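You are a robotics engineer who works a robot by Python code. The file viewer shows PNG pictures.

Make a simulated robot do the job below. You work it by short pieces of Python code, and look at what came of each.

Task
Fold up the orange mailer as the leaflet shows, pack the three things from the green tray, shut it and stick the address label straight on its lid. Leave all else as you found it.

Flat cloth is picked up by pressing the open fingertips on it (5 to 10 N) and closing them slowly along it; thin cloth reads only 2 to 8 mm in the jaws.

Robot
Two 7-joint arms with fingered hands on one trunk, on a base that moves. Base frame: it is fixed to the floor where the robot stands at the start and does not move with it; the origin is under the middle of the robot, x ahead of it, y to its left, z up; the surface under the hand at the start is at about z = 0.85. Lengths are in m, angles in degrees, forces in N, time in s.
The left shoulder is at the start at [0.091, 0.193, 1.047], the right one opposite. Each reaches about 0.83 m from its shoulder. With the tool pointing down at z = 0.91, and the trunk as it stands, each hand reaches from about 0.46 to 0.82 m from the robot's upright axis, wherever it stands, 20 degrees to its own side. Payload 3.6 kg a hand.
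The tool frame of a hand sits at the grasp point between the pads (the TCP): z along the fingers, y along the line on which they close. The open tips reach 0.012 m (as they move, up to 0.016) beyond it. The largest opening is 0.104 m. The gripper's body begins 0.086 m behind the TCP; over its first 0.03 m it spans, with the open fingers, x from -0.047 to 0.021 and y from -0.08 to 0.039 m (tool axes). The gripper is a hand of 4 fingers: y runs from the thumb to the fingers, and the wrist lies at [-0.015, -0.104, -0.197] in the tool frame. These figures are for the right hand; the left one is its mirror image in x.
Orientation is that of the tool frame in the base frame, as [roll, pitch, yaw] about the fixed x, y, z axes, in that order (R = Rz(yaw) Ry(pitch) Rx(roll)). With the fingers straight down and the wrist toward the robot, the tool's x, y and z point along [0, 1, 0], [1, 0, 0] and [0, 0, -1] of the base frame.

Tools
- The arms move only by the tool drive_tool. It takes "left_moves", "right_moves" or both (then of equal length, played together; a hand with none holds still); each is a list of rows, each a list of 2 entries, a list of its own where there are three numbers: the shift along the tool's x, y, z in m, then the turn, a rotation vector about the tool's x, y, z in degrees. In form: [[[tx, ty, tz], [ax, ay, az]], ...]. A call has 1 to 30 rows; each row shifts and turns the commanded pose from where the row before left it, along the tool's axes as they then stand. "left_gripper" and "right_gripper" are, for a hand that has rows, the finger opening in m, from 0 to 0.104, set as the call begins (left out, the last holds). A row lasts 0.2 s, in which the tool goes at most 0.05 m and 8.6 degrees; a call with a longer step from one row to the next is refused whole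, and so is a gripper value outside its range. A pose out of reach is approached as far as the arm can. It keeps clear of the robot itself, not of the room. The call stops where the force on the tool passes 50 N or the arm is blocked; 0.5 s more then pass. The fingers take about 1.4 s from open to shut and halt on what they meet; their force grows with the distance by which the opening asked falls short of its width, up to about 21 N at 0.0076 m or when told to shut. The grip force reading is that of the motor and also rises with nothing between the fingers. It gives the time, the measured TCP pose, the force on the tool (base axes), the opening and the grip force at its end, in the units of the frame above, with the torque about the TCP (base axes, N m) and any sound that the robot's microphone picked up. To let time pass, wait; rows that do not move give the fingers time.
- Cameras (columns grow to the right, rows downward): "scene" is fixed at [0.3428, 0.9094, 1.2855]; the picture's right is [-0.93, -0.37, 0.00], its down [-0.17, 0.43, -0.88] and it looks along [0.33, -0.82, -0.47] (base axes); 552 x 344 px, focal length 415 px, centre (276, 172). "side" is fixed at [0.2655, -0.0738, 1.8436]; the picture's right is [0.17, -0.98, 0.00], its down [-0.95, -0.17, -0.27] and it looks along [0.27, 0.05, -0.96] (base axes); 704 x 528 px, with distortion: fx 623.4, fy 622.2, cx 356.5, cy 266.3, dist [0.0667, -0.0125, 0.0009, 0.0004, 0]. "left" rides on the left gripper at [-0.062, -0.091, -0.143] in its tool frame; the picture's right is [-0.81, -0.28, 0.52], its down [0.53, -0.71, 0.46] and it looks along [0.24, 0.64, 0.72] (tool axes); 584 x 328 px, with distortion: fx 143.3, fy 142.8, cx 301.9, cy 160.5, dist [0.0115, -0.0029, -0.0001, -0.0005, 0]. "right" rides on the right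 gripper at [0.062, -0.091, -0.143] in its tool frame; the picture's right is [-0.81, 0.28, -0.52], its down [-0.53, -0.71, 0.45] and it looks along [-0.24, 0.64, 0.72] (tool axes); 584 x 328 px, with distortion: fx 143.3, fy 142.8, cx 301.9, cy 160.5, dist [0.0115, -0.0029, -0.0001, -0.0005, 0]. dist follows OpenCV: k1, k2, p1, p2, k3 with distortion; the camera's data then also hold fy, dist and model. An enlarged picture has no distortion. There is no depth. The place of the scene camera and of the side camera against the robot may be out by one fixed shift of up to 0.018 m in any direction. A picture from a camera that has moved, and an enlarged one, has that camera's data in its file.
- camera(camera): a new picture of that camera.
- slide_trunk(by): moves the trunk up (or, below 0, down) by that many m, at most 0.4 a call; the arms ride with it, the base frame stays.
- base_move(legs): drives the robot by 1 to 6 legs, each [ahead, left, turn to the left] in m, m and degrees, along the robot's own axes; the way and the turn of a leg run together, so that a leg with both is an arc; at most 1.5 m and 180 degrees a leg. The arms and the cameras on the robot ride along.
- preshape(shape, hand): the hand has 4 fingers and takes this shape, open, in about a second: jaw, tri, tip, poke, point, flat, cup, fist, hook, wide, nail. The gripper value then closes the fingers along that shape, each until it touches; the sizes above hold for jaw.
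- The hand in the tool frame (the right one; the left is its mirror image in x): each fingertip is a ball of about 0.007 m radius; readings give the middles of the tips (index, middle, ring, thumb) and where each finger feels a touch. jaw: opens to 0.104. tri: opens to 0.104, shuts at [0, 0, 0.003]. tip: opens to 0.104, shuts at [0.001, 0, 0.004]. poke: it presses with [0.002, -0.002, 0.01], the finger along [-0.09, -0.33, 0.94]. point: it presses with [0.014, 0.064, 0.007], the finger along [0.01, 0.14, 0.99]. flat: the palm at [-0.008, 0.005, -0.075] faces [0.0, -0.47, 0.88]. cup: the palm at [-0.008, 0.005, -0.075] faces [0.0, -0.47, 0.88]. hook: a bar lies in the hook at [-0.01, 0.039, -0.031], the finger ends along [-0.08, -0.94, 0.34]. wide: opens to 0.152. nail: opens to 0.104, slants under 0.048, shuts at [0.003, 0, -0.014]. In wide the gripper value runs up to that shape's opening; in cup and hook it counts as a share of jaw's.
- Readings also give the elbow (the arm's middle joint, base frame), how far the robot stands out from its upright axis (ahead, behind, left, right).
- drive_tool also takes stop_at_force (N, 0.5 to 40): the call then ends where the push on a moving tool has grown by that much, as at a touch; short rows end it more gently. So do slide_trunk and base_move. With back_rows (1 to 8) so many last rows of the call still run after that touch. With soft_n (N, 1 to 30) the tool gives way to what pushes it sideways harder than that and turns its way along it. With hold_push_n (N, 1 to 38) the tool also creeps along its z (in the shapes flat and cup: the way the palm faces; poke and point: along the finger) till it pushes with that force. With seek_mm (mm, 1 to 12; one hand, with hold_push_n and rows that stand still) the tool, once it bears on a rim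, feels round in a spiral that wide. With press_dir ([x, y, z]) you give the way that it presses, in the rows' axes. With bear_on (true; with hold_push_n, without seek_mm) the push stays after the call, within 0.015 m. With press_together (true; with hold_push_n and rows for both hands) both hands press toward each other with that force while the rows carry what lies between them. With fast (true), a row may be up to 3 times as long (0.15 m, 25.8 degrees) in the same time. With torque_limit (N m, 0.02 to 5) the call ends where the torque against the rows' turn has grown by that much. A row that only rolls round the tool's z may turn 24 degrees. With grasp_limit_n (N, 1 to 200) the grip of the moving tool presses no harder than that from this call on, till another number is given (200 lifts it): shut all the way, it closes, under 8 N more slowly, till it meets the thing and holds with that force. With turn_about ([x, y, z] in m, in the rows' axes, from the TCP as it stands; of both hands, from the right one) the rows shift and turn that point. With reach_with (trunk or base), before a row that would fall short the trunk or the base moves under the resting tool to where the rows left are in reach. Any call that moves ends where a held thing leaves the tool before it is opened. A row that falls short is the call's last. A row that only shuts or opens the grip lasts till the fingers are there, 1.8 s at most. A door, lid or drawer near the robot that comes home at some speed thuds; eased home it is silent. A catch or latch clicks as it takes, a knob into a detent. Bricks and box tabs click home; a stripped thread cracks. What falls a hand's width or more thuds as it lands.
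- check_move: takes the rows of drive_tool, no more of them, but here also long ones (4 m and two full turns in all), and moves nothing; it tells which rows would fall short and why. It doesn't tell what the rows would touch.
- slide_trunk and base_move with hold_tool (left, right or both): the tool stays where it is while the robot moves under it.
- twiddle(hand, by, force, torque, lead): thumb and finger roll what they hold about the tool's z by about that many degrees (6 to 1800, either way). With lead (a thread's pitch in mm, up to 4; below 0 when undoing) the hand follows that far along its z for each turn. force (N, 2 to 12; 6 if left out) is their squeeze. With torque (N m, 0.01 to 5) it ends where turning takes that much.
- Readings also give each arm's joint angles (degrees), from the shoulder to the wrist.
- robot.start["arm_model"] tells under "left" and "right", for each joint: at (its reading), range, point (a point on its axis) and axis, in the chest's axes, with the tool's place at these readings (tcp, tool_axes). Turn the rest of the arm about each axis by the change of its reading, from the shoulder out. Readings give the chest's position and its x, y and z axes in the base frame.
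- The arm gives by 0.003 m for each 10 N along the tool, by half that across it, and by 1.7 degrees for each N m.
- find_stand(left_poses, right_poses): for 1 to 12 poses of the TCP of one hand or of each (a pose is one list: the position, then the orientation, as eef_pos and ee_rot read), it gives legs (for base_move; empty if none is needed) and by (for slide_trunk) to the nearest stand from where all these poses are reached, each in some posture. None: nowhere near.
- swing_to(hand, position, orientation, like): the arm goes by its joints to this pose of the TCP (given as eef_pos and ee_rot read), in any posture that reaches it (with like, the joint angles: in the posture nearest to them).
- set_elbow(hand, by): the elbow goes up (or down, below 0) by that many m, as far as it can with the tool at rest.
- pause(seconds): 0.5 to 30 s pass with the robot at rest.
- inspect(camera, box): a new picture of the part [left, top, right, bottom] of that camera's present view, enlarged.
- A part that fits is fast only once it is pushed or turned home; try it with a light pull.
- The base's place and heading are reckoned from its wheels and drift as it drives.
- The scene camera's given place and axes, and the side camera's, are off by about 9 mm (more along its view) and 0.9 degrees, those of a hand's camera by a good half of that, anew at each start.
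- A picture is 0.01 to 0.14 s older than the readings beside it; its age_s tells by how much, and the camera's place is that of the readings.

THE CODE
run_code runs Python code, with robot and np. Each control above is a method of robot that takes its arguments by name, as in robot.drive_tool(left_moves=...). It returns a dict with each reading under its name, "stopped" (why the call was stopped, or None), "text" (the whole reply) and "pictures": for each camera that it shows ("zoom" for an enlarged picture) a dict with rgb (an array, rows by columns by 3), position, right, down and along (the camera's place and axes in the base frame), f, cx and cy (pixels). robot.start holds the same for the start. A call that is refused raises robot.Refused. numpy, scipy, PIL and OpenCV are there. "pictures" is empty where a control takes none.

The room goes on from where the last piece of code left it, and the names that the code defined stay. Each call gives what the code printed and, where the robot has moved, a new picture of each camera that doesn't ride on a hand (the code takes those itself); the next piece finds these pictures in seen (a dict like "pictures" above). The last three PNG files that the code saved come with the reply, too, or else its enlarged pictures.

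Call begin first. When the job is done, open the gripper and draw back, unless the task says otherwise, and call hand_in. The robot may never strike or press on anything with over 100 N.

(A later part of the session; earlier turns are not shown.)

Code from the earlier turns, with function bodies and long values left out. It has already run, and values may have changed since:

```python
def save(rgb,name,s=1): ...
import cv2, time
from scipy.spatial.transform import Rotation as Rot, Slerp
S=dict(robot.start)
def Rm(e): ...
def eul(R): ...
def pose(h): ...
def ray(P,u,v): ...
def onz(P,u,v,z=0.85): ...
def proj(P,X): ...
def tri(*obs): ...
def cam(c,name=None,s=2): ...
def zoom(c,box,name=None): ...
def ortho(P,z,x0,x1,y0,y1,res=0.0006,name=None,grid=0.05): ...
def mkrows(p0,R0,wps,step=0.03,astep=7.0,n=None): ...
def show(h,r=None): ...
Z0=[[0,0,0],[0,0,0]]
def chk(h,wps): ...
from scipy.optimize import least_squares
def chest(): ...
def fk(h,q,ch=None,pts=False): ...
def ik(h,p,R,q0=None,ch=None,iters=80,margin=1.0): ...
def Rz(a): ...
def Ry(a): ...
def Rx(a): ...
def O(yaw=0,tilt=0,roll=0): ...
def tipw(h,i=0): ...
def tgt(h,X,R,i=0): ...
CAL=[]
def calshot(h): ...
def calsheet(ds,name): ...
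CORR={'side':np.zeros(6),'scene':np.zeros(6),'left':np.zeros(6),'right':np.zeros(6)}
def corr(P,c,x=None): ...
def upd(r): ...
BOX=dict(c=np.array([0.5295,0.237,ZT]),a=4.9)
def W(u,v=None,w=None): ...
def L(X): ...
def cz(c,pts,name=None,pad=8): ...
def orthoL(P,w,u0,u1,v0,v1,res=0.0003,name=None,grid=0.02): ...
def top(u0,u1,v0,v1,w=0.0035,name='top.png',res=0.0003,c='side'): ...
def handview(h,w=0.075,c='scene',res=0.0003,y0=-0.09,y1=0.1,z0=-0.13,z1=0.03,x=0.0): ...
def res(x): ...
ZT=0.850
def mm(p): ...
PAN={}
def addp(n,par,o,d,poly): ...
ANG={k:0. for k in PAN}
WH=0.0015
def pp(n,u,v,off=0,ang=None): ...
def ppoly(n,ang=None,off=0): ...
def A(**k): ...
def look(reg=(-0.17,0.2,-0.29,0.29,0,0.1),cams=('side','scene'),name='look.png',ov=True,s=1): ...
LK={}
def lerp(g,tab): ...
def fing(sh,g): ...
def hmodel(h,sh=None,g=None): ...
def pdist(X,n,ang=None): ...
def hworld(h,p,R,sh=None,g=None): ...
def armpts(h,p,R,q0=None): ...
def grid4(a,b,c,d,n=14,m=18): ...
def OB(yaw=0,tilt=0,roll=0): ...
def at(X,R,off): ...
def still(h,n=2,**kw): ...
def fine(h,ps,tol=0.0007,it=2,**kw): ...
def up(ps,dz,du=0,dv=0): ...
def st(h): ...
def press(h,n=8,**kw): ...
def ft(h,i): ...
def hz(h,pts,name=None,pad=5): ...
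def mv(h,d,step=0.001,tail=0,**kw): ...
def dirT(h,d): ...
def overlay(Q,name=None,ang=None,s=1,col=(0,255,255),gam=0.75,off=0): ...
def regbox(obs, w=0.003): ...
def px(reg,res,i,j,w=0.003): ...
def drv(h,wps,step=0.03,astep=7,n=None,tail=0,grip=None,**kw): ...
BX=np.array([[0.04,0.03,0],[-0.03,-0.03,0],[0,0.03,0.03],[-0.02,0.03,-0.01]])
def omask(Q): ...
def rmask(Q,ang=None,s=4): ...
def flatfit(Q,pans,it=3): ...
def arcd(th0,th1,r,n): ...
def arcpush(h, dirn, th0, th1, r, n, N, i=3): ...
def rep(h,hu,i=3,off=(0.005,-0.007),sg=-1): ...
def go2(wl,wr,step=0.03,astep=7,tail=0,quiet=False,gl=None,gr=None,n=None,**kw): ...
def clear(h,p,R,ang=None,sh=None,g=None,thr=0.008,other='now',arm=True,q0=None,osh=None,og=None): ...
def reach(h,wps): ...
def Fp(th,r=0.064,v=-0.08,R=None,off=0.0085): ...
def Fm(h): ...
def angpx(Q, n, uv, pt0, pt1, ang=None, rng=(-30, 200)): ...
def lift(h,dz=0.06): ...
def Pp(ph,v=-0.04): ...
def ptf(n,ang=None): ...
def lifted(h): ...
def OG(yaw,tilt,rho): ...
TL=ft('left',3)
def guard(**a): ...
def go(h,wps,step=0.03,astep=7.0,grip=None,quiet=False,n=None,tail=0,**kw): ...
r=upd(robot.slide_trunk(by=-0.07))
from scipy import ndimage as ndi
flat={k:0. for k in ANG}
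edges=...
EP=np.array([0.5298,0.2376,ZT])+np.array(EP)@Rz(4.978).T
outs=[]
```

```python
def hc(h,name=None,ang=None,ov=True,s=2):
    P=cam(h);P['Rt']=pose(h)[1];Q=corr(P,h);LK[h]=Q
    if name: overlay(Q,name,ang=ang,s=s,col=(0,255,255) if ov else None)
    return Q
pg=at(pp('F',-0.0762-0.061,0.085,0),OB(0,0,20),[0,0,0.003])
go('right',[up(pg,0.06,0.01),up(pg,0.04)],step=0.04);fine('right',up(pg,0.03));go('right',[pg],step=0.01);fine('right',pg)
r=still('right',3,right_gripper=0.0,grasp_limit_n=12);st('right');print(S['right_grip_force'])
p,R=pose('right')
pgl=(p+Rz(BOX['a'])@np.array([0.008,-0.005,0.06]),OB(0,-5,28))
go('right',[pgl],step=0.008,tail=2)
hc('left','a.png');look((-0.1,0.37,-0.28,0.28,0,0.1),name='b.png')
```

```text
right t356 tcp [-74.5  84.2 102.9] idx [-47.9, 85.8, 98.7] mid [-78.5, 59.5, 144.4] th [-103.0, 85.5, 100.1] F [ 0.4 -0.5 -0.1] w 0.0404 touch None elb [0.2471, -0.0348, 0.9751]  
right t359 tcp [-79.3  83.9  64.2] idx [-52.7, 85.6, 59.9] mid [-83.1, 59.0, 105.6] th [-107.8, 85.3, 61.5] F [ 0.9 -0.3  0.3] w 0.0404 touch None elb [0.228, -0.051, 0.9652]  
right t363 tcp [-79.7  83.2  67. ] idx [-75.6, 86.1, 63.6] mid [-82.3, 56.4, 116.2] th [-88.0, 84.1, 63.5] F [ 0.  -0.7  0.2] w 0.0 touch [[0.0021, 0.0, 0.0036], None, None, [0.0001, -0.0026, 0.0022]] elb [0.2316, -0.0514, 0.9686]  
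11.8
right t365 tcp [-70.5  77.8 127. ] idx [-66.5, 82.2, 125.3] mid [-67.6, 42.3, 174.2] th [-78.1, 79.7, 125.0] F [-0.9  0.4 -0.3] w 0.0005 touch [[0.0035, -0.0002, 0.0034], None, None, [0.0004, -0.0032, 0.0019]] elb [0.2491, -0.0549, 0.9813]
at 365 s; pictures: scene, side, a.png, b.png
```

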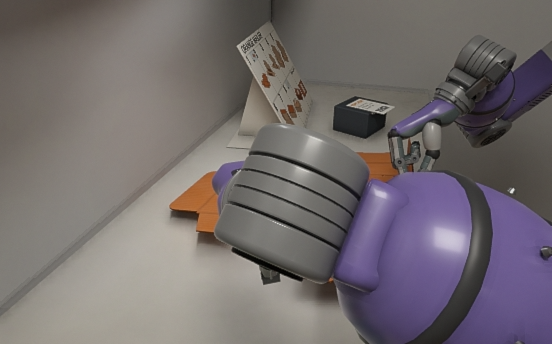

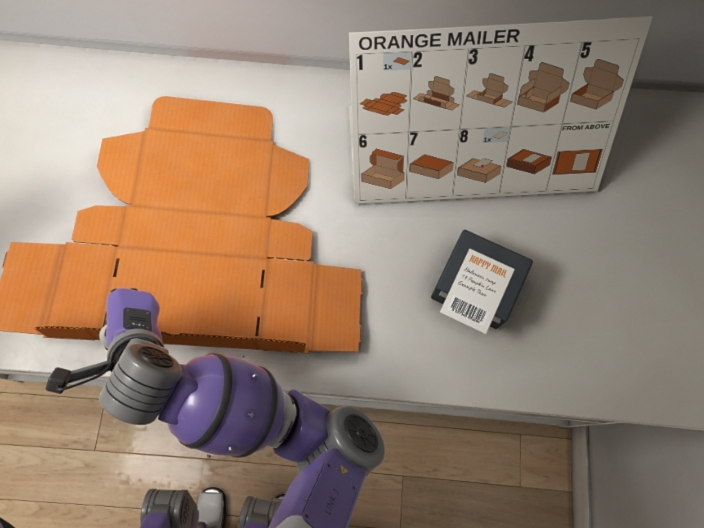

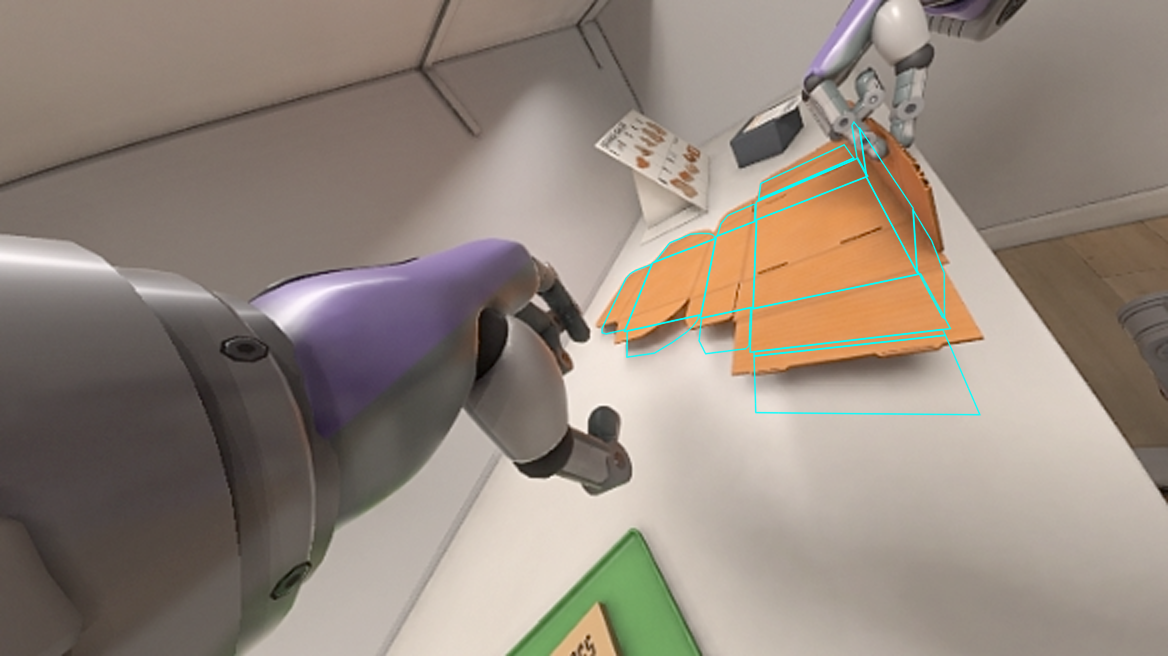

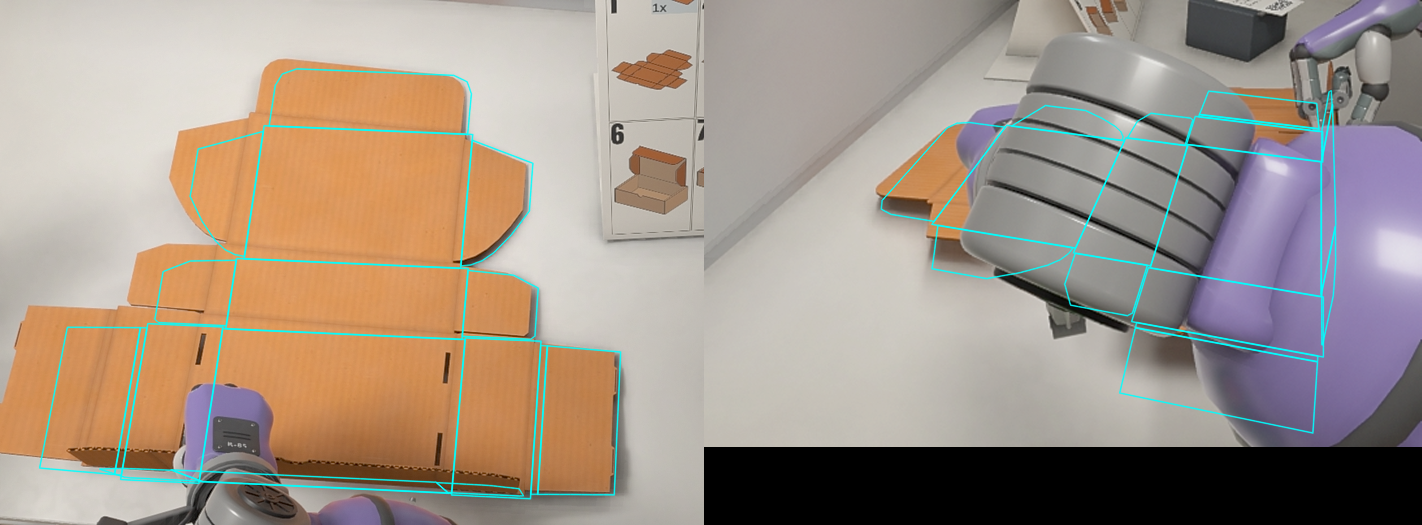

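```python
def ptf(n,ang=None):
    ang=ang or ANG;p=PAN[n]
    if p['par'] is None:
        R=Rz(ang.get('yaw',0))@Ry(ang.get('pitch',0))@Rx(ang.get('roll',0));o=np.array([PAN['F']['o'][0],0,0]);return R,o-R@o+np.array([ang.get('du',0),ang.get('dv',0),WH+ang.get('lift',0)])
    R,t=ptf(p['par'],ang);d=np.r_[p['d'],0];o=np.r_[p['o'],0]
    Ri=Rot.from_rotvec(np.cross(d,[0,0,1])*np.radians(ang[n])).as_matrix()
    return R@Ri,R@(o-Ri@o)+t
def fitpts(obs,free,ang=None,prior=None):
    # obs: (camera, panel, (u,v) mm, pixel)
    a=dict(ang or ANG);sc=np.array([0.001 if k in('du','dv','lift') else 1. for k in free]);x0=np.array([a.get(k,0) for k in free])/sc
    def f(x):
        b=dict(a);b.update(zip(free,x*sc));o=[]
        for Q,n,uv,p_ in obs:
            X=W(pp(n,*mm(uv),0,b));o+=list((proj(Q,X)[0]-p_)/Q['f']*np.linalg.norm(X-Q['position'])*1000)
        return np.r_[o,(x-x0)/np.array([(prior or {}).get(k,100.) for k in free])]
    s=least_squares(f,x0,loss='soft_l1',f_scale=1.5);a.update(zip(free,(s.x*sc).tolist()));print({k:round(a[k],4) for k in free},np.round(s.fun[:2*len(obs)],1));return a
Qs,Qc,Ql=LK['side'],LK['scene'],LK['left']
obs=[(Qs,'wL',(270.3,175.2),(179,130)),(Qs,'wL',(216.5,175.2),(169,178)),(Qc,'wL',(270.3,175.2),(223/1.3,237/1.3)),(Ql,'wL',(270.3,175.2),(307,170.5)),
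(Qs,'IL',(70.6,275.3),(29,306)),(Ql,'IL',(70.6,275.3),(366,187)),(Ql,'IL',(-70.6,275.3),(492,169.5)),(Qs,'eBL',(133.4,189.7),(138,254)),(Qs,'wR',(270.3,-175.2),(527,163)),(Qs,'IR',(70.6,-275.3),(615,352)),(Qs,'IR',(-70.6,-275.3),(612,492)),(Qs,'lid',(300.3,110),(249,112)),(Qs,'SL',(78,196),(118,307)),(Qs,'eBR',(133.4,-189.7),(531,287))]
aL=fitpts(obs,['du','dv','lift','yaw','pitch','roll','B','lid','SR'],A(lift=0.05,roll=7,pitch=5),prior={'B':2,'lid':2,'SR':3})
for u,v in[(270,175),(216,175),(205,168),(190,159),(205,110)]: print(u,v,np.round(pp('wL',*mm((u,v)),0,aL)*1000,1))
overlay(Ql,'a.png',ang=aL,s=2)
for yaw,tl,rho in[(-85,22,5),(-75,22,5),(-75,22,15),(-65,22,10)]:
    p_=at(pp('wL',0.205,0.152,-0.012,aL),OG(yaw,tl,rho),TL);q,e,P=ik('left',*p_);print(yaw,tl,rho,np.round(q),np.round(P[3],2),clear('left',*p_,ang=aL,thr=0.025));reach('left',[up(p_,0.05,0,0.05),p_])
```

```text
{'du': -0.0011, 'dv': 0.0024, 'lift': 0.0514, 'yaw': 0.4664, 'pitch': 5.6948, 'roll': 6.2081, 'B': 0.7556, 'lid': 1.218, 'SR': 0.4541} [-0.3  1.7 -0.   0.9  0.6 -2.4 -2.8  1.5  0.7  0.7 -1.1  0.3  0.3 -0.2 -0.4 -0.2 -0.6  0.6 -0.  -0.7 -2.3  0.5  0.6 -0.   1.2 -0.8  0.7 -0.8]
270 175 [267.7 178.4  42.4]
216 175 [213.9 178.2  46. ]
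205 168 [202.9 171.2  45.9]
190 159 [188.  162.2  45.9]
205 110 [202.8 113.6  39.7]
-85 22 5 [  84.   14.  -17.   17.   82.  -82. -105.] [0.33 0.46 1.14] IK7, lid:itip 9, wL:t2 2, table:t2 22
left left hand would fall short: row 2 (row 2: the arm is stretched; short by 0.059 m and 0.0 degrees; the last pose is in reach with the trunk moved by -0.15 m; with reach_with the robot looks for a place from which the rows are in reach)
-75 22 5 [ 74.  16. -13.  37.  80. -75. -90.] [0.29 0.48 1.06] lid:itip 10, wL:ttip 2, table:t2 22
left every row is in reach
-75 22 15 [ 66.  17. -10.  50.  81. -71. -94.] [0.26 0.49 1.03] lid:itip 11, wL:ttip 2, table:t2 21
left every row is in reach
-65 22 10 [ 62.  17.  -9.  56.  77. -65. -81.] [0.25 0.49 1.02] lid:itip 13, IL:fore 20, wL:ttip 2, table:t2 21
left every row is in reach
at 365 s; pictures: scene, side, a.png
```

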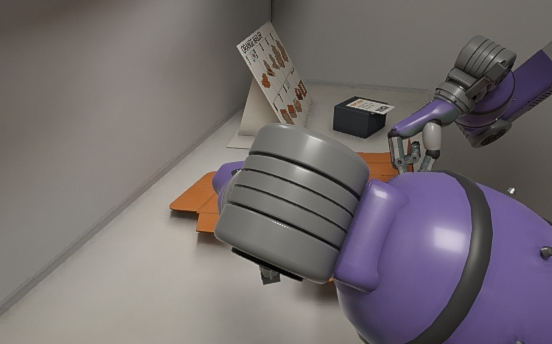

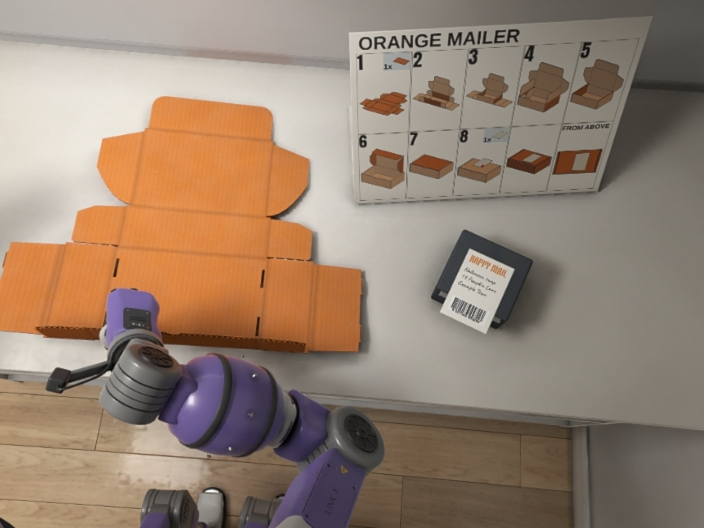

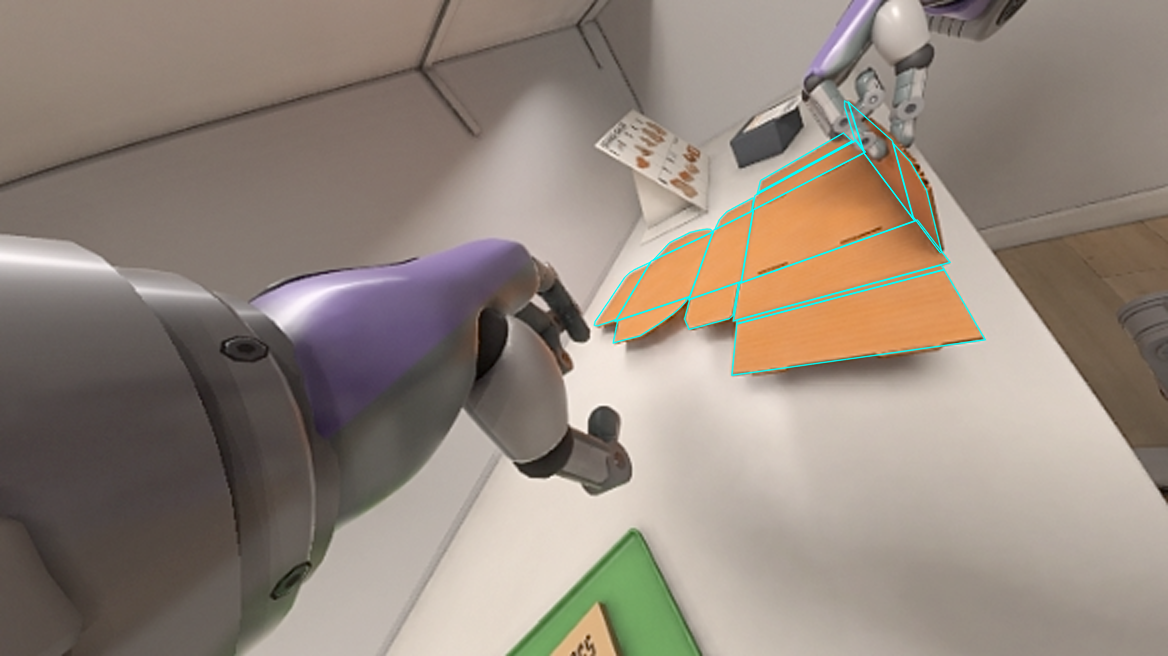

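```python
RL=OG(-72,27,10)
pin=at(pp('wL',0.205,0.153,-0.013,aL),RL,TL)
pout=up(pin,0.003,-0.012,0.042)
print(clear('left',*pout,ang=aL,thr=0.025),'|',clear('left',*pin,ang=aL,thr=0.025))
go('left',[up(pout,0.08,-0.02,0.02),up(pout,0.03)],step=0.03);fine('left',up(pout,0.03));go('left',[pout],step=0.01);fine('left',pout)
print(clear('left',*pose('left'),ang=aL,thr=0.03))
go('left',[pin],step=0.006,stop_at_force=3)
T=tipw('left',3);Q=hz('left',T+BX*1.5,'a.png')
ph=at([-0.012,0.02,0.0105],OB(78,0,0),[0,0,0.003])
def Wp(th,yaw,tl,lag,u=0.205,v=0.153):
    a=A(B=th,lid=9,wL=11);return at(pp('wL',u,v,-0.0085,a),OG(yaw,tl,th+9-lag),TL),a
q0=None
for th,yaw,tl,lag in[(5,-72,27,0),(25,-75,35,5),(45,-80,45,15),(70,-85,50,20),(95,-85,55,25),(115,-85,55,30),(133,-85,55,35)]:
    p_,a=Wp(th,yaw,tl,lag);q,e,P=ik('left',*p_,q0);q0=q;print(th,np.round(L(p_[0]),3),np.round(q),np.round(P[3],2),clear('left',*p_,ang=a,other=ph if th<100 else None,osh='jaw',og=0.09,thr=0.015,q0=q),'| R',clear('right',*ph,ang=a,sh='jaw',g=0.09,other=None,thr=0.015))
```

```text
IL:cam 22, wL:itip 12, table:t2 21 | lid:itip 15, IL:fore 23, wL:ttip 3, table:t2 18
left t368 tcp [201.7 166.9  70.7] idx [202.4, 147.3, 97.5] mid [195.6, 193.7, 109.6] th [190.6, 199.9, 67.0] F [ 0.  -0.5 -0.1] w 0.0451 touch None elb [0.253, 0.513, 1.0372]  
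left t370 tcp [202.2 167.4  38. ] idx [203.2, 147.7, 64.6] mid [196.5, 194.0, 77.1] th [191.4, 198.3, 36.0] F [-0.4 -0.3  0.1] w 0.0451 touch None elb [0.2571, 0.5069, 1.0364]  
IL:cam 22, wL:itip 13, table:t2 22
left t373 tcp [213.  124.6  34.1] idx [214.2, 104.9, 60.7] mid [207.1, 151.2, 73.2] th [201.9, 155.5, 32.1] F [0.2 1.  0.6] w 0.0451 touch [None, None, None, [0.0012, -0.0508, -0.0118]] elb [0.2702, 0.4865, 1.0404]  
5 [0.214 0.121 0.025] [ 65.  16.  -6.  45.  84. -71. -99.] [0.26 0.48 1.03] wL:ttip -1, table:t2 8 | R base:itip 0, table:itip 3
25 [0.194 0.121 0.073] [  57.   16.    0.   59.   93.  -75. -111.] [0.23 0.48 1.  ] wL:ttip -1 | R base:itip 0, table:itip 3
45 [0.158 0.122 0.112] [  54.   17.    4.   63.  102.  -85. -121.] [0.22 0.49 0.99] wL:ttip -1 | R base:itip 0, table:itip 3
70 [0.101 0.122 0.136] [  46.   18.    7.   77.  107.  -92. -136.] [0.18 0.49 0.97] wL:ttip -1 | R base:itip 0, table:itip 3
95 [0.04  0.124 0.135] [  36.   17.   11.   87.  111.  -98. -155.] [0.13 0.49 0.95] wL:ttip -1 | R base:itip 0, lid:wrist -3, tuck:wrist -3, wR:wrist 3, table:itip 3
115 [-0.003  0.124  0.116] [  28.   13.   16.   92.  108. -104. -171.] [0.1  0.46 0.93] wL:r2 -2, table:fore 29 | R base:itip 0, B:r1 10, lid:wrist -36, tuck:wrist -30, wR:wrist -18, table:itip 3
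133 [-0.035  0.124  0.088] [  25.    3.   27.  102.  100. -114. -171.] [0.08 0.41 0.92] IK48, F:i2 -7, eFL:i2 -7, IL:cam 0, wL:r2 -6, table:cam -10 | R base:itip 0, B:r1 -8, lid:t1 -13, tuck:cam -11, wR:fore 4, table:itip 3
at 373 s; pictures: scene, side, a.png
```

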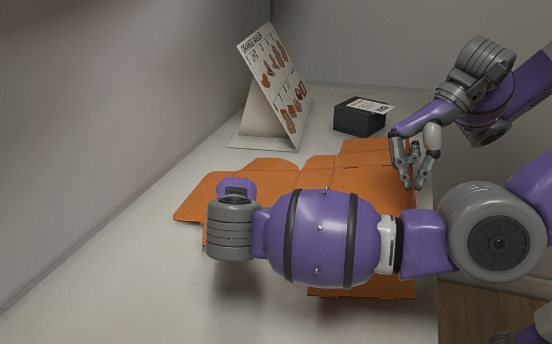

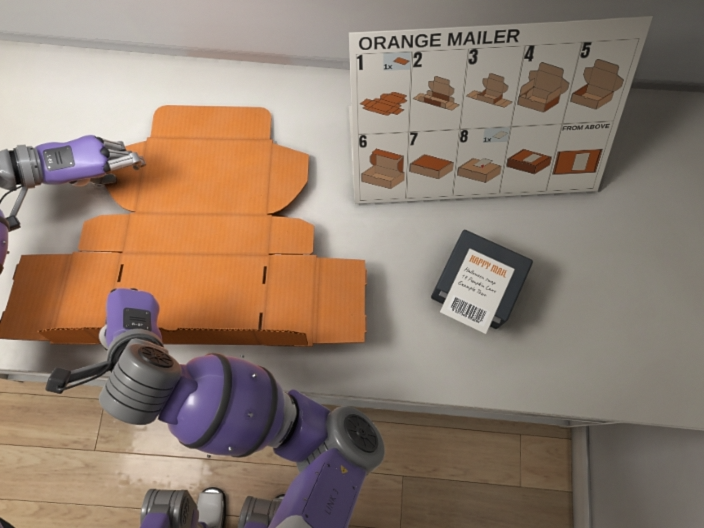

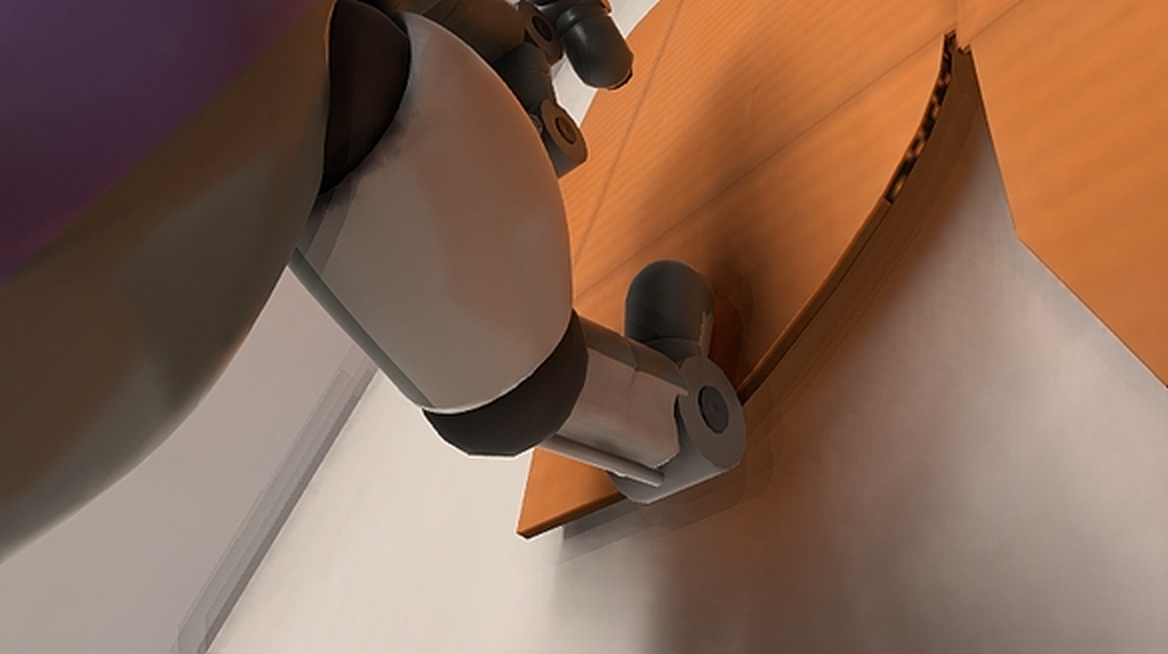

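```python
hc('right','a.png',ang=aL);hc('left','b.png',ang=aL)
p,R,P,Ax=fk('left',S['left_joint angles'],pts=True);print(np.round(L(np.array(P))*1000),S['left_joint angles'])
Q=cz('scene',[W(u,v,w) for u in(-0.15,0.25) for v in(0.15,0.42) for w in(0,0.2)]);im=overlay(Q,ang=aL,s=2)
for X in list(P[3:])+[P[3]*0.4+P[5]*0.6]:
    u=proj(Q,X)[0]*2;cv2.circle(im,(int(u[0]),int(u[1])),4,(255,0,0),-1)
cv2.circle(im,(int(u[0]),int(u[1])),int(2*Q['f']*0.072/np.linalg.norm(X-Q['position'])),(255,0,0),1)
save(im,'c.png')
```

```text
[[-377.  136.  379.]
 [-373.  204.  379.]
 [-308.  227.  315.]
 [-136.  275.  187.]
 [ -45.  290.  157.]
 [ 150.  303.  153.]
 [ 169.  256.  132.]] [67.3, 16.2, -7.1, 43.7, 83.1, -72.7, -93.8]
at 373 s; pictures: a.png, b.png, c.png
```

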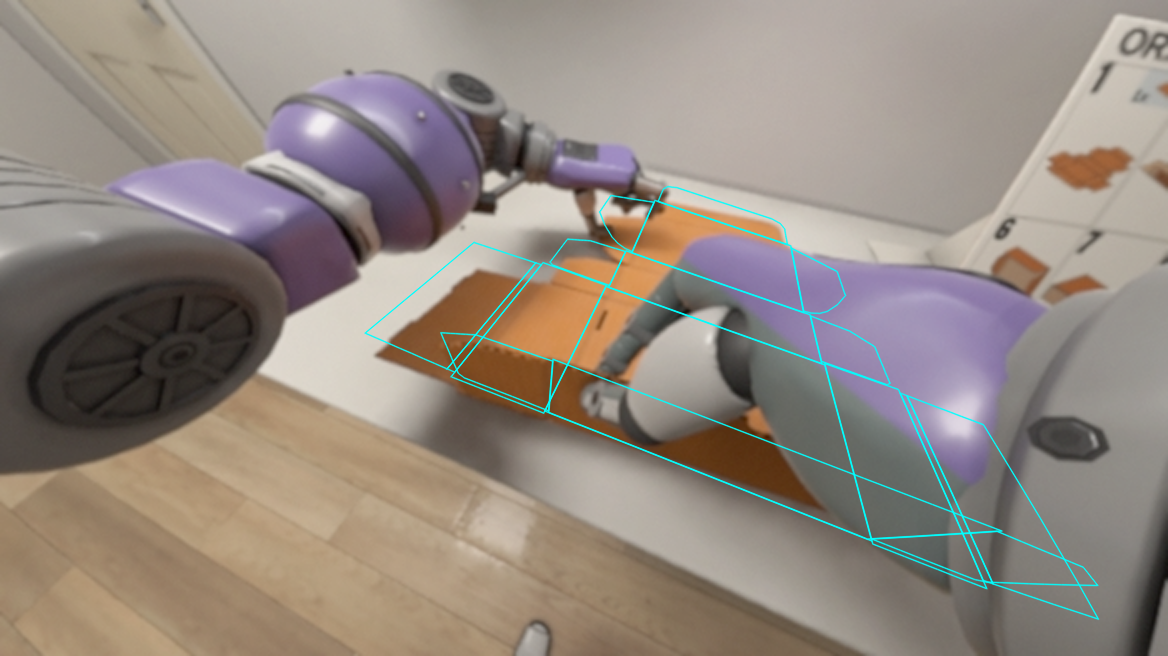

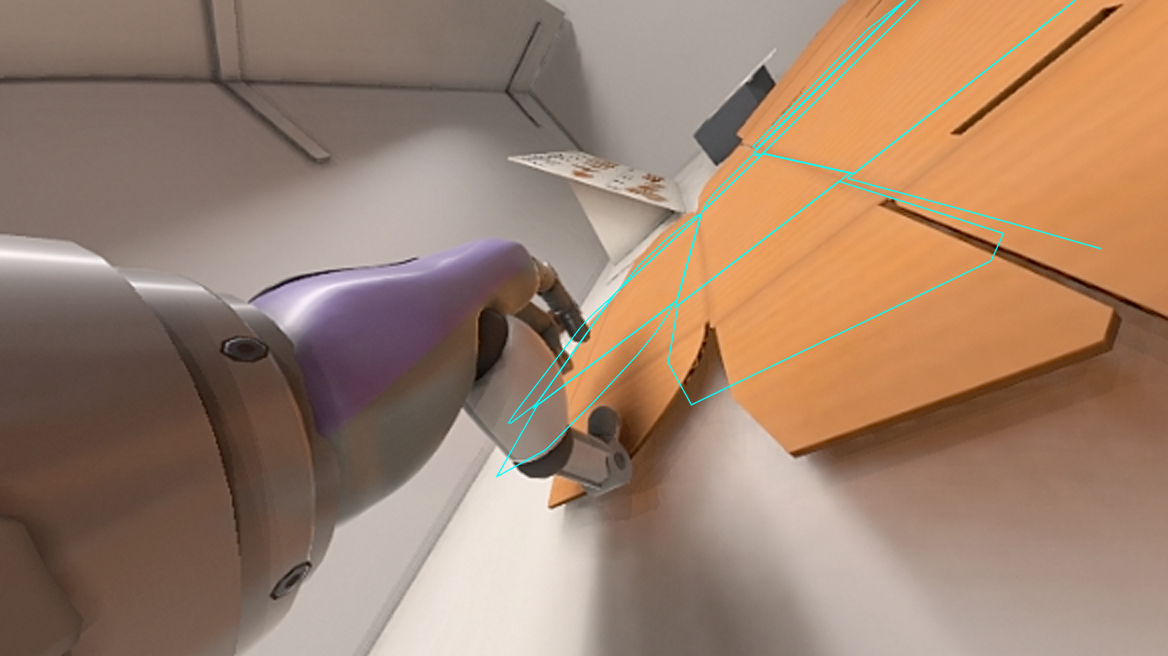

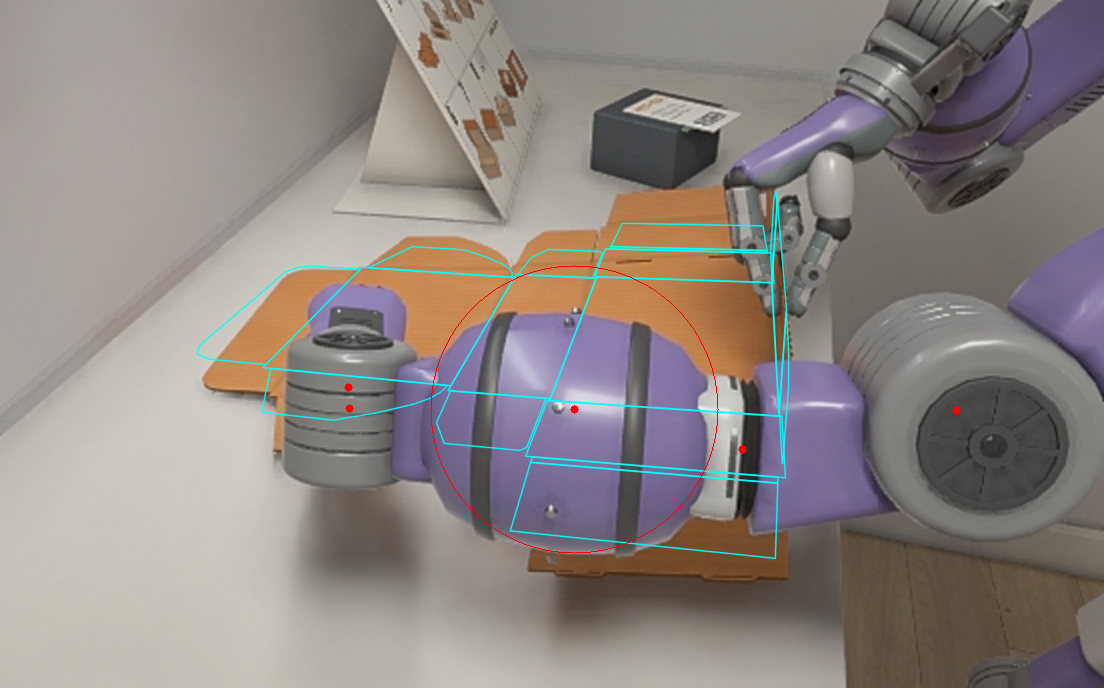

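```python
def armpts(h,p,R,q0=None):
    q,e,P=ik(h,p,R,q0);el,f0,wr=P[3],P[4],P[5]
    return q,e,np.array([P[1]*.5+el*.5,el,el*.5+f0*.5,f0*.62+wr*.38,f0*.42+wr*.58]),np.array([0.05,0.064,0.048,0.063,0.06]),np.array(['upper','elbow','fore0','fore','fore'])
pfar=up(pout,0.005,-0.015,0.075)
go('left',[up(pose('left'),0.004,-0.005,0.02),pfar],step=0.015)
p,R=pose('right');go('right',[(p+[0,0,0.008],OB(0,-5,37))],step=0.004,astep=2,tail=3)
T=W(0.22,0.16,0.04);Ql=hz('left',T+np.array([[0.07,0,0],[-0.12,0,0],[0,0.04,-0.03],[0,-0.05,0.03],[-0.1,0.04,0]]));overlay(Ql,'a.png',ang=aL,s=2)
look((0.05,0.37,-0.05,0.28,0,0.1),name='b.png',ov=False);hc('right','c.png',ang=aL)
```

```text
left t376 tcp [186.4 242.6  44.3] idx [187.4, 222.8, 70.9] mid [180.9, 269.1, 83.5] th [175.6, 273.5, 42.4] F [ 0.2 -0.1 -0.5] w 0.0451 touch None elb [0.2474, 0.5414, 1.0505]  
right t377 tcp [-70.5  77.3 135.2] idx [-65.4, 84.2, 134.0] mid [-67.4, 35.3, 176.7] th [-78.5, 81.4, 135.0] F [ 0.9 -0.4 -0.7] w 0.0 touch [[0.0058, 0.0006, 0.0044], None, None, [0.0026, -0.0026, 0.0026]] elb [0.2265, -0.0723, 0.9679]
at 377 s; pictures: scene, side, a.png, b.png, c.png
```

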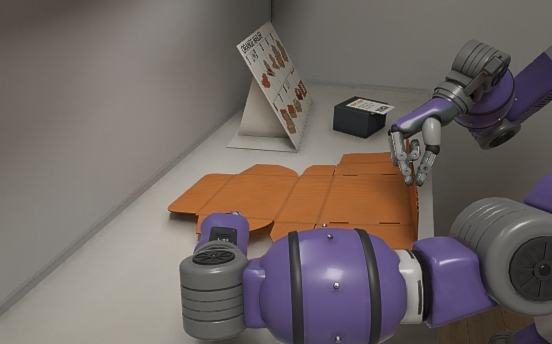

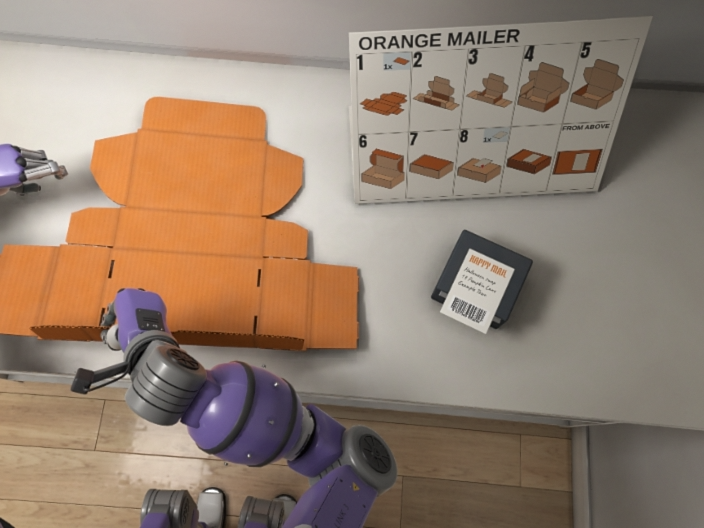

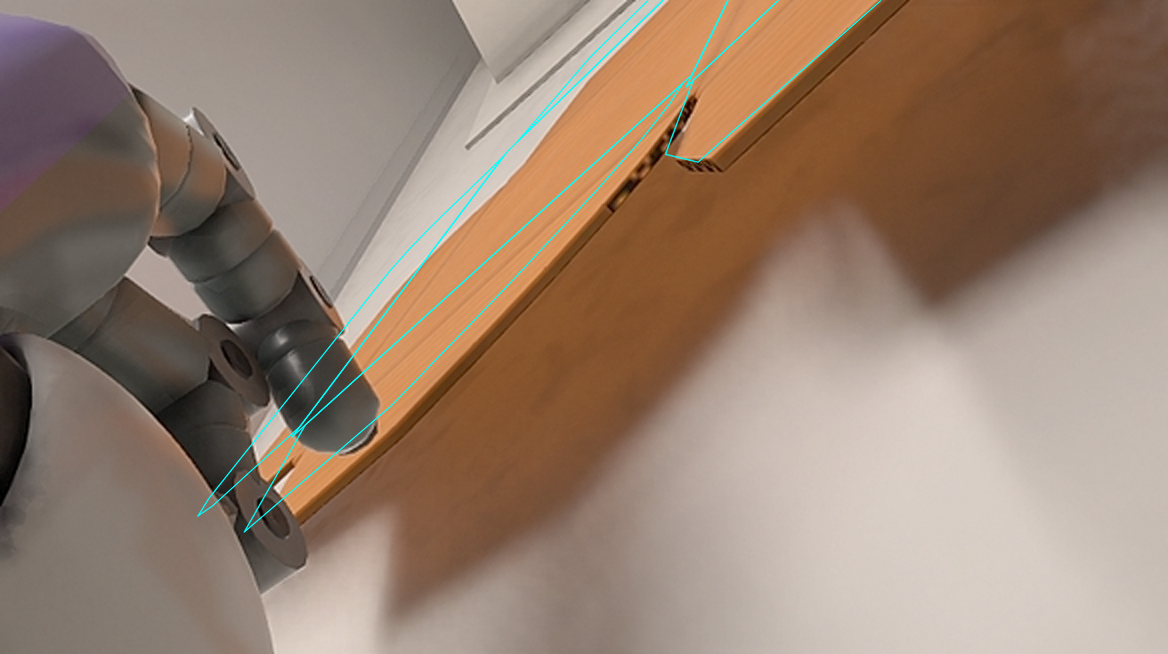

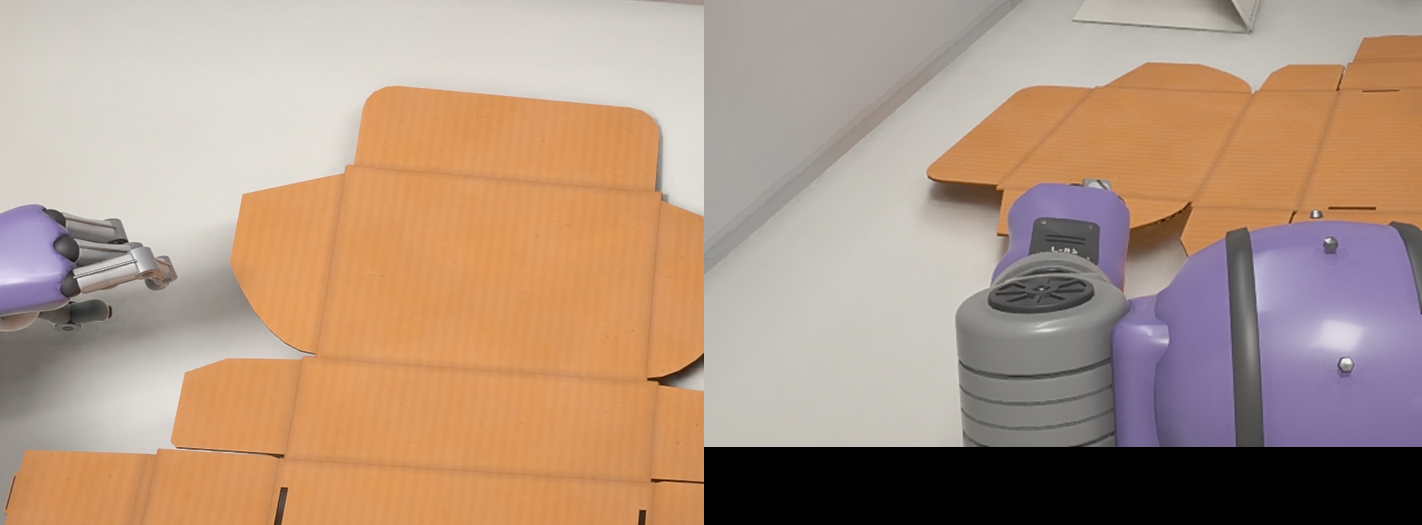

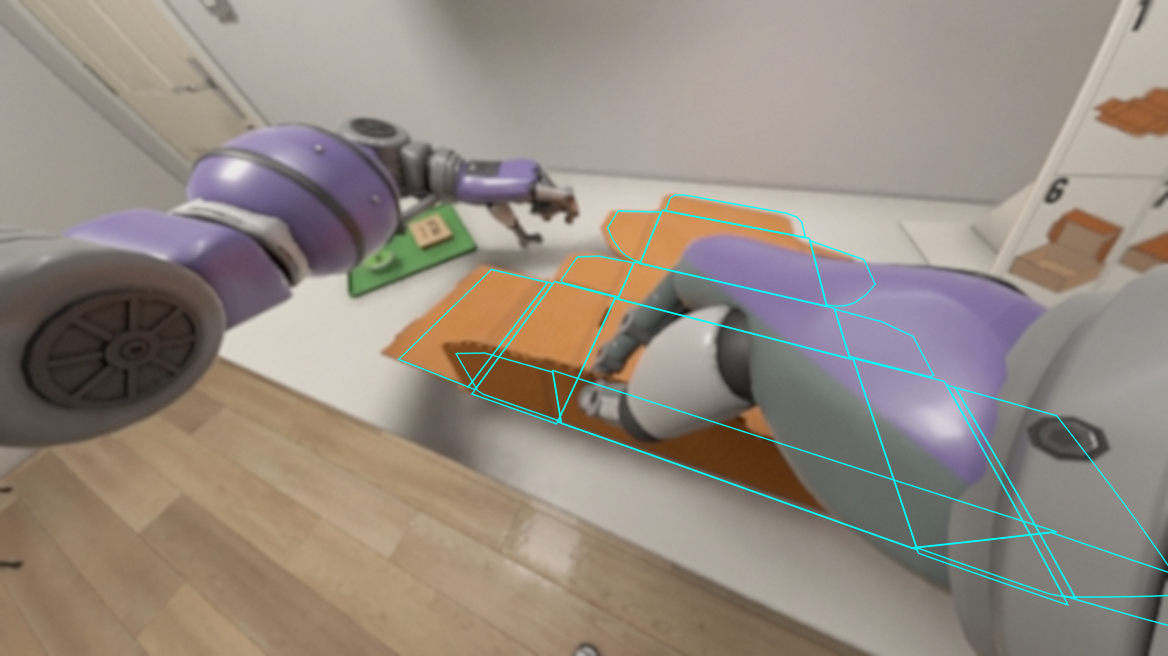

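```python
Qs,Qc,Qr=LK['side'],LK['scene'],LK['right']
obs=[(Qs,'wL',(270.3,175.2),(243,194)),(Qs,'wL',(216.5,175.2),(230,264)),(Qc,'wL',(270.3,175.2),((998-704)/1.3,234/1.3)),(Qc,'lid',(300.3,110),((997-704)/1.3,186/1.3)),(Qs,'lid',(300.3,110),(346,166)),(Qs,'lid',(300.3,-110),(661,192)),
(Qs,'IL',(70.6,275.3),(24,451)),(Qr,'IL',(70.6,275.3),(481/2,265/2)),(Qr,'IL',(-70.6,275.3),(382/2,352/2)),(Qs,'eBL',(133.4,189.7),(185,373)),(Ql,'eBL',(133.4,189.7),(718/2,167/2)),(Qs,'SL',(78,196),(157,449)),(Qc,'wR',(270.3,-175.2),((1146-704)/1.3,63/1.3)),(Qc,'eBL',(133.4,189.7),((1181-704)/1.3,241/1.3))]
aL=fitpts(obs,['du','dv','lift','yaw','pitch','roll','B','lid'],aL,prior={'B':2,'lid':2})
for u,v in[(270,175),(216,175),(205,168),(190,159),(205,110)]: print(u,v,np.round(pp('wL',*mm((u,v)),0,aL)*1000,1))
print(pp('IL',0.07,0.275,0,aL))
_hm=hmodel
def hmodel(h,sh=None,g=None):
    C,r,N=_hm(h,sh,g);s_=-1 if h=='left' else 1
    return np.vstack([C,[s_*0.064,-0.090,-0.143],[s_*0.062,-0.105,-0.165]]),np.r_[r,0.026,0.02],np.r_[N,['cam','cam']]
for yaw,tl,rho,u in[(-72,27,10,.205),(-75,22,-5,.205),(-75,22,0,.215),(-70,22,-5,.215),(-65,22,-10,.215)]:
    R_=OG(yaw,tl,rho);p_=at(pp('wL',u,0.153,-0.017,aL),R_,TL);q,e,P=ik('left',*p_);print(yaw,tl,rho,np.round(q),clear('left',*p_,ang=aL,thr=0.04,other=None));reach('left',[p_])
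```

```text
{'du': -0.0004, 'dv': 0.0053, 'lift': 0.0623, 'yaw': 1.9621, 'pitch': 8.5817, 'roll': 7.0369, 'B': 0.7149, 'lid': 3.9603} [-0.3  0.2 -0.3 -0.6 -0.7 -0.1 -0.2  1.5 -0.1 -0.8  0.4 -0.4  1.2 -1.2  0.1  1.1 -1.7  0.9  0.1 -0.5 -2.1 -1.8  0.7 -1.2  1.4  0.2  4.8 13.5]
270 175 [263.7 189.2  43.8]
216 175 [209.9 187.9  47.5]
205 168 [199.  180.7  47.5]
190 159 [184.2 171.4  47.4]
205 110 [199.9 123.2  40.4]
[0.0636 0.2832 0.0753]
-72 27 10 [ 66.  17.  -6.  45.  83. -74. -94.] lid:itip 11, eBL:t1 38, SL:cam 36, TL:cam 31, IL:cam 10, wL:ttip 7, table:t2 16
left every row is in reach
-75 22 -5 [ 89.  13. -14.   6.  78. -78. -97.] IK6, lid:itip 3, wL:m2 3, table:t2 19
left left hand would fall short: row 1 (row 1: the arm is stretched; short by 0.017 m and 3.0 degrees; the last pose is in reach with the trunk moved by -0.1 m; with reach_with the robot looks for a place from which the rows are in reach)
-75 22 0 [  88.   13.  -13.    7.   79.  -76. -101.] IK4, lid:itip 5, wL:t2 -0, table:t2 18
left left hand would fall short: row 1 (row 1: the arm is stretched; short by 0.012 m and 1.0 degrees; the last pose is in reach with the trunk moved by -0.1 m; with reach_with the robot looks for a place from which the rows are in reach)
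-70 22 -5 [ 88.  13. -13.   8.  77. -74. -94.] IK3, lid:itip 3, wL:t2 -0, table:t2 19
left left hand would fall short: row 1 (row 1: the arm is stretched; short by 0.009 m and 1.0 degrees; the last pose is in reach with the trunk moved by -0.1 m; with reach_with the robot looks for a place from which the rows are in reach)
-65 22 -10 [ 88.  13. -13.   9.  76. -72. -86.] IK3, lid:itip 1, wL:t2 -1, table:t2 20
left left hand would fall short: row 1 (row 1: the arm is stretched; short by 0.009 m and 2.0 degrees; the last pose is in reach with the trunk moved by -0.1 m; with reach_with the robot looks for a place from which the rows are in reach)
at 377 s; pictures: scene, side
```

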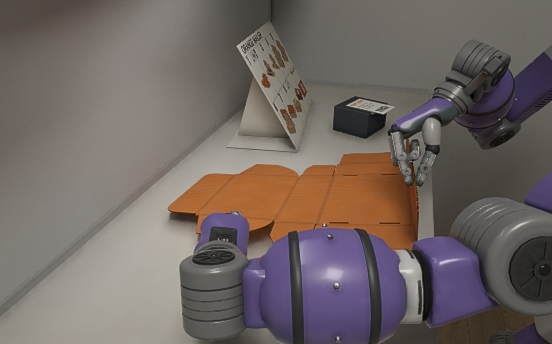

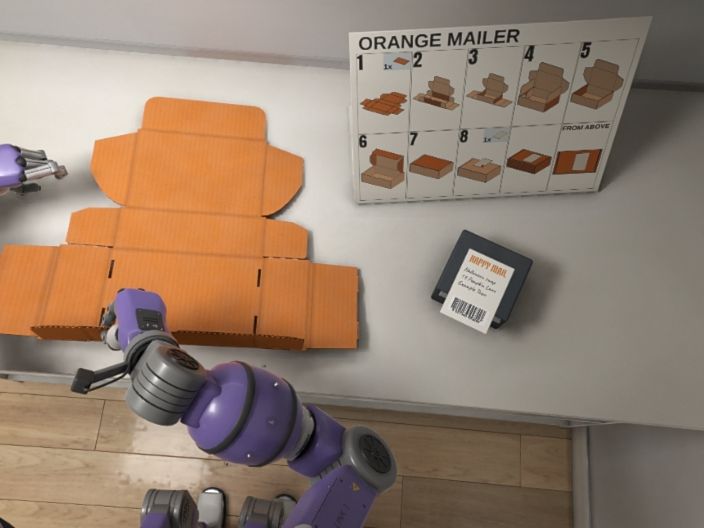

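```python
print(S['right_joint angles'])
r=upd(robot.slide_trunk(by=-0.02,hold_tool='both'));print(r['stopped'],S['chest position'],S['right_joint angles']);st('right');st('left')
for yaw,tl,rho,u in[(-76,27,0,.205),(-74,27,0,.21),(-80,27,3,.205)]:
    R_=OG(yaw,tl,rho);p_=at(pp('wL',u,0.154,-0.014,aL),R_,TL);q,e,P=ik('left',*p_);print(yaw,tl,rho,np.round(q),clear('left',*p_,ang=aL,thr=0.04,other=None));reach('left',[p_])
    print('   ',clear('left',*up(p_,0.003,-0.008,0.03),ang=aL,thr=0.04,other=None),'|',clear('left',*up(p_,0.003,-0.016,0.06),ang=aL,thr=0.04,other=None))
```

```text
[48.8, 19.6, -48.6, 135.7, 24.3, -87.6, 76.0]
None [0.043, 0.1907, 1.2167] [53.5, 18.1, -48.1, 138.2, 25.7, -92.4, 77.8]
right t378 tcp [-71.3  79.1 135.1] idx [-66.2, 86.0, 133.9] mid [-68.1, 37.0, 176.5] th [-79.3, 83.1, 134.9] F [-1.2 -0.5 -0.9] w 0.0 touch [[0.0057, 0.0006, 0.0038], None, None, [0.0036, -0.0021, 0.0029]] elb [0.2462, -0.0647, 0.9522]  
left t378 tcp [186.8 242.2  44.5] idx [187.7, 222.4, 71.1] mid [181.2, 268.8, 83.7] th [176.0, 273.2, 42.6] F [ 0.3 -0.2 -0.9] w 0.0451 touch None elb [0.2412, 0.5481, 1.0227]  
-76 27 0 [ 78.  17. -11.  34.  83. -81. -89.] lid:itip 12, IL:fore 29, wL:ttip 4, table:t2 20
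left every row is in reach
    lid:itip 24, IL:cam 35, wL:m2 8, table:t2 23 | wL:itip 7, table:t2 23
-74 27 0 [ 78.  17. -11.  34.  83. -79. -88.] lid:itip 12, IL:fore 28, wL:t2 4, table:t2 20
left every row is in reach
    lid:itip 24, IL:cam 35, wL:m2 8, table:t2 23 | IL:cam 40, wL:itip 7, table:t2 23
-80 27 3 [ 80.  17. -12.  30.  84. -83. -95.] lid:itip 12, IL:fore 32, wL:ttip 4, table:t2 20
left every row is in reach
    lid:itip 24, IL:cam 34, wL:m2 9, table:t2 23 | wL:itip 7, table:t2 23
at 378 s; pictures: scene, side
```

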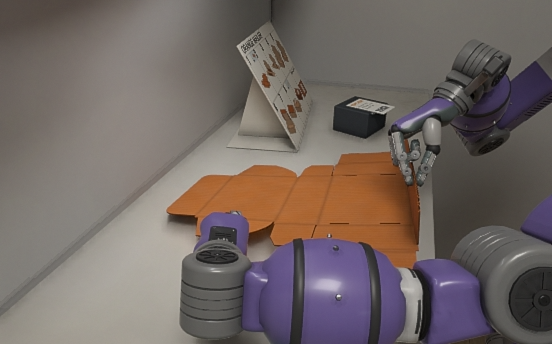

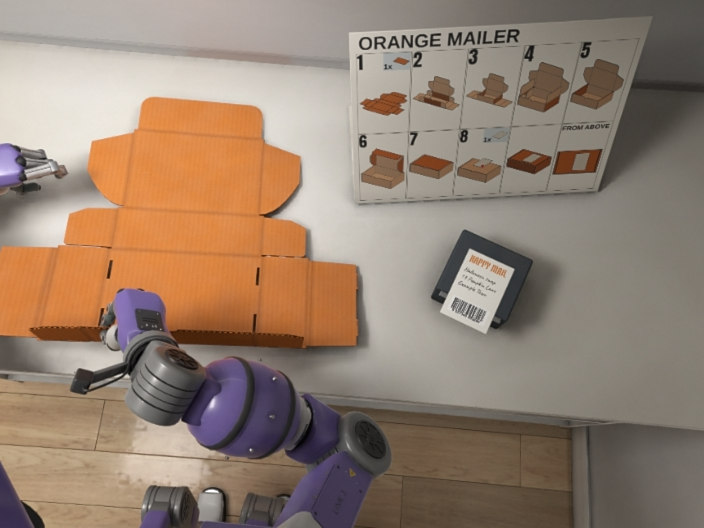

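```python
aL['yaw']+=0.7
RL=OG(-76,31,0)
pin=at(pp('wL',0.207,0.155,-0.0135,aL),RL,TL)
go('left',[up(pin,0.006,-0.018,0.075),up(pin,0.003,-0.008,0.032)],step=0.01);fine('left',up(pin,0.003,-0.008,0.032));st('left')
T=tipw('left',3);Ql=hz('left',T+np.array([[0.07,0,0],[-0.05,0,0],[0,0.03,-0.03],[0,-0.06,0.04]]));overlay(Ql,'a.png',ang=aL,s=2)
look((0.1,0.37,0.05,0.25,0,0.1),name='b.png',ov=False)
```

```text
left t380 tcp [200.3 172.   38.8] idx [203.9, 153.6, 66.1] mid [202.5, 200.9, 76.7] th [191.5, 203.5, 36.5] F [ 0.3 -0.1  0.7] w 0.0451 touch None elb [0.2862, 0.509, 1.0557]  
left t382 tcp [198.7 172.5  38. ] idx [202.6, 154.3, 65.5] mid [200.9, 201.7, 75.7] th [189.7, 203.9, 35.5] F [0.1 0.3 0.3] w 0.0451 touch None elb [0.2921, 0.5097, 1.05]
at 382 s; pictures: scene, side, a.png, b.png
```

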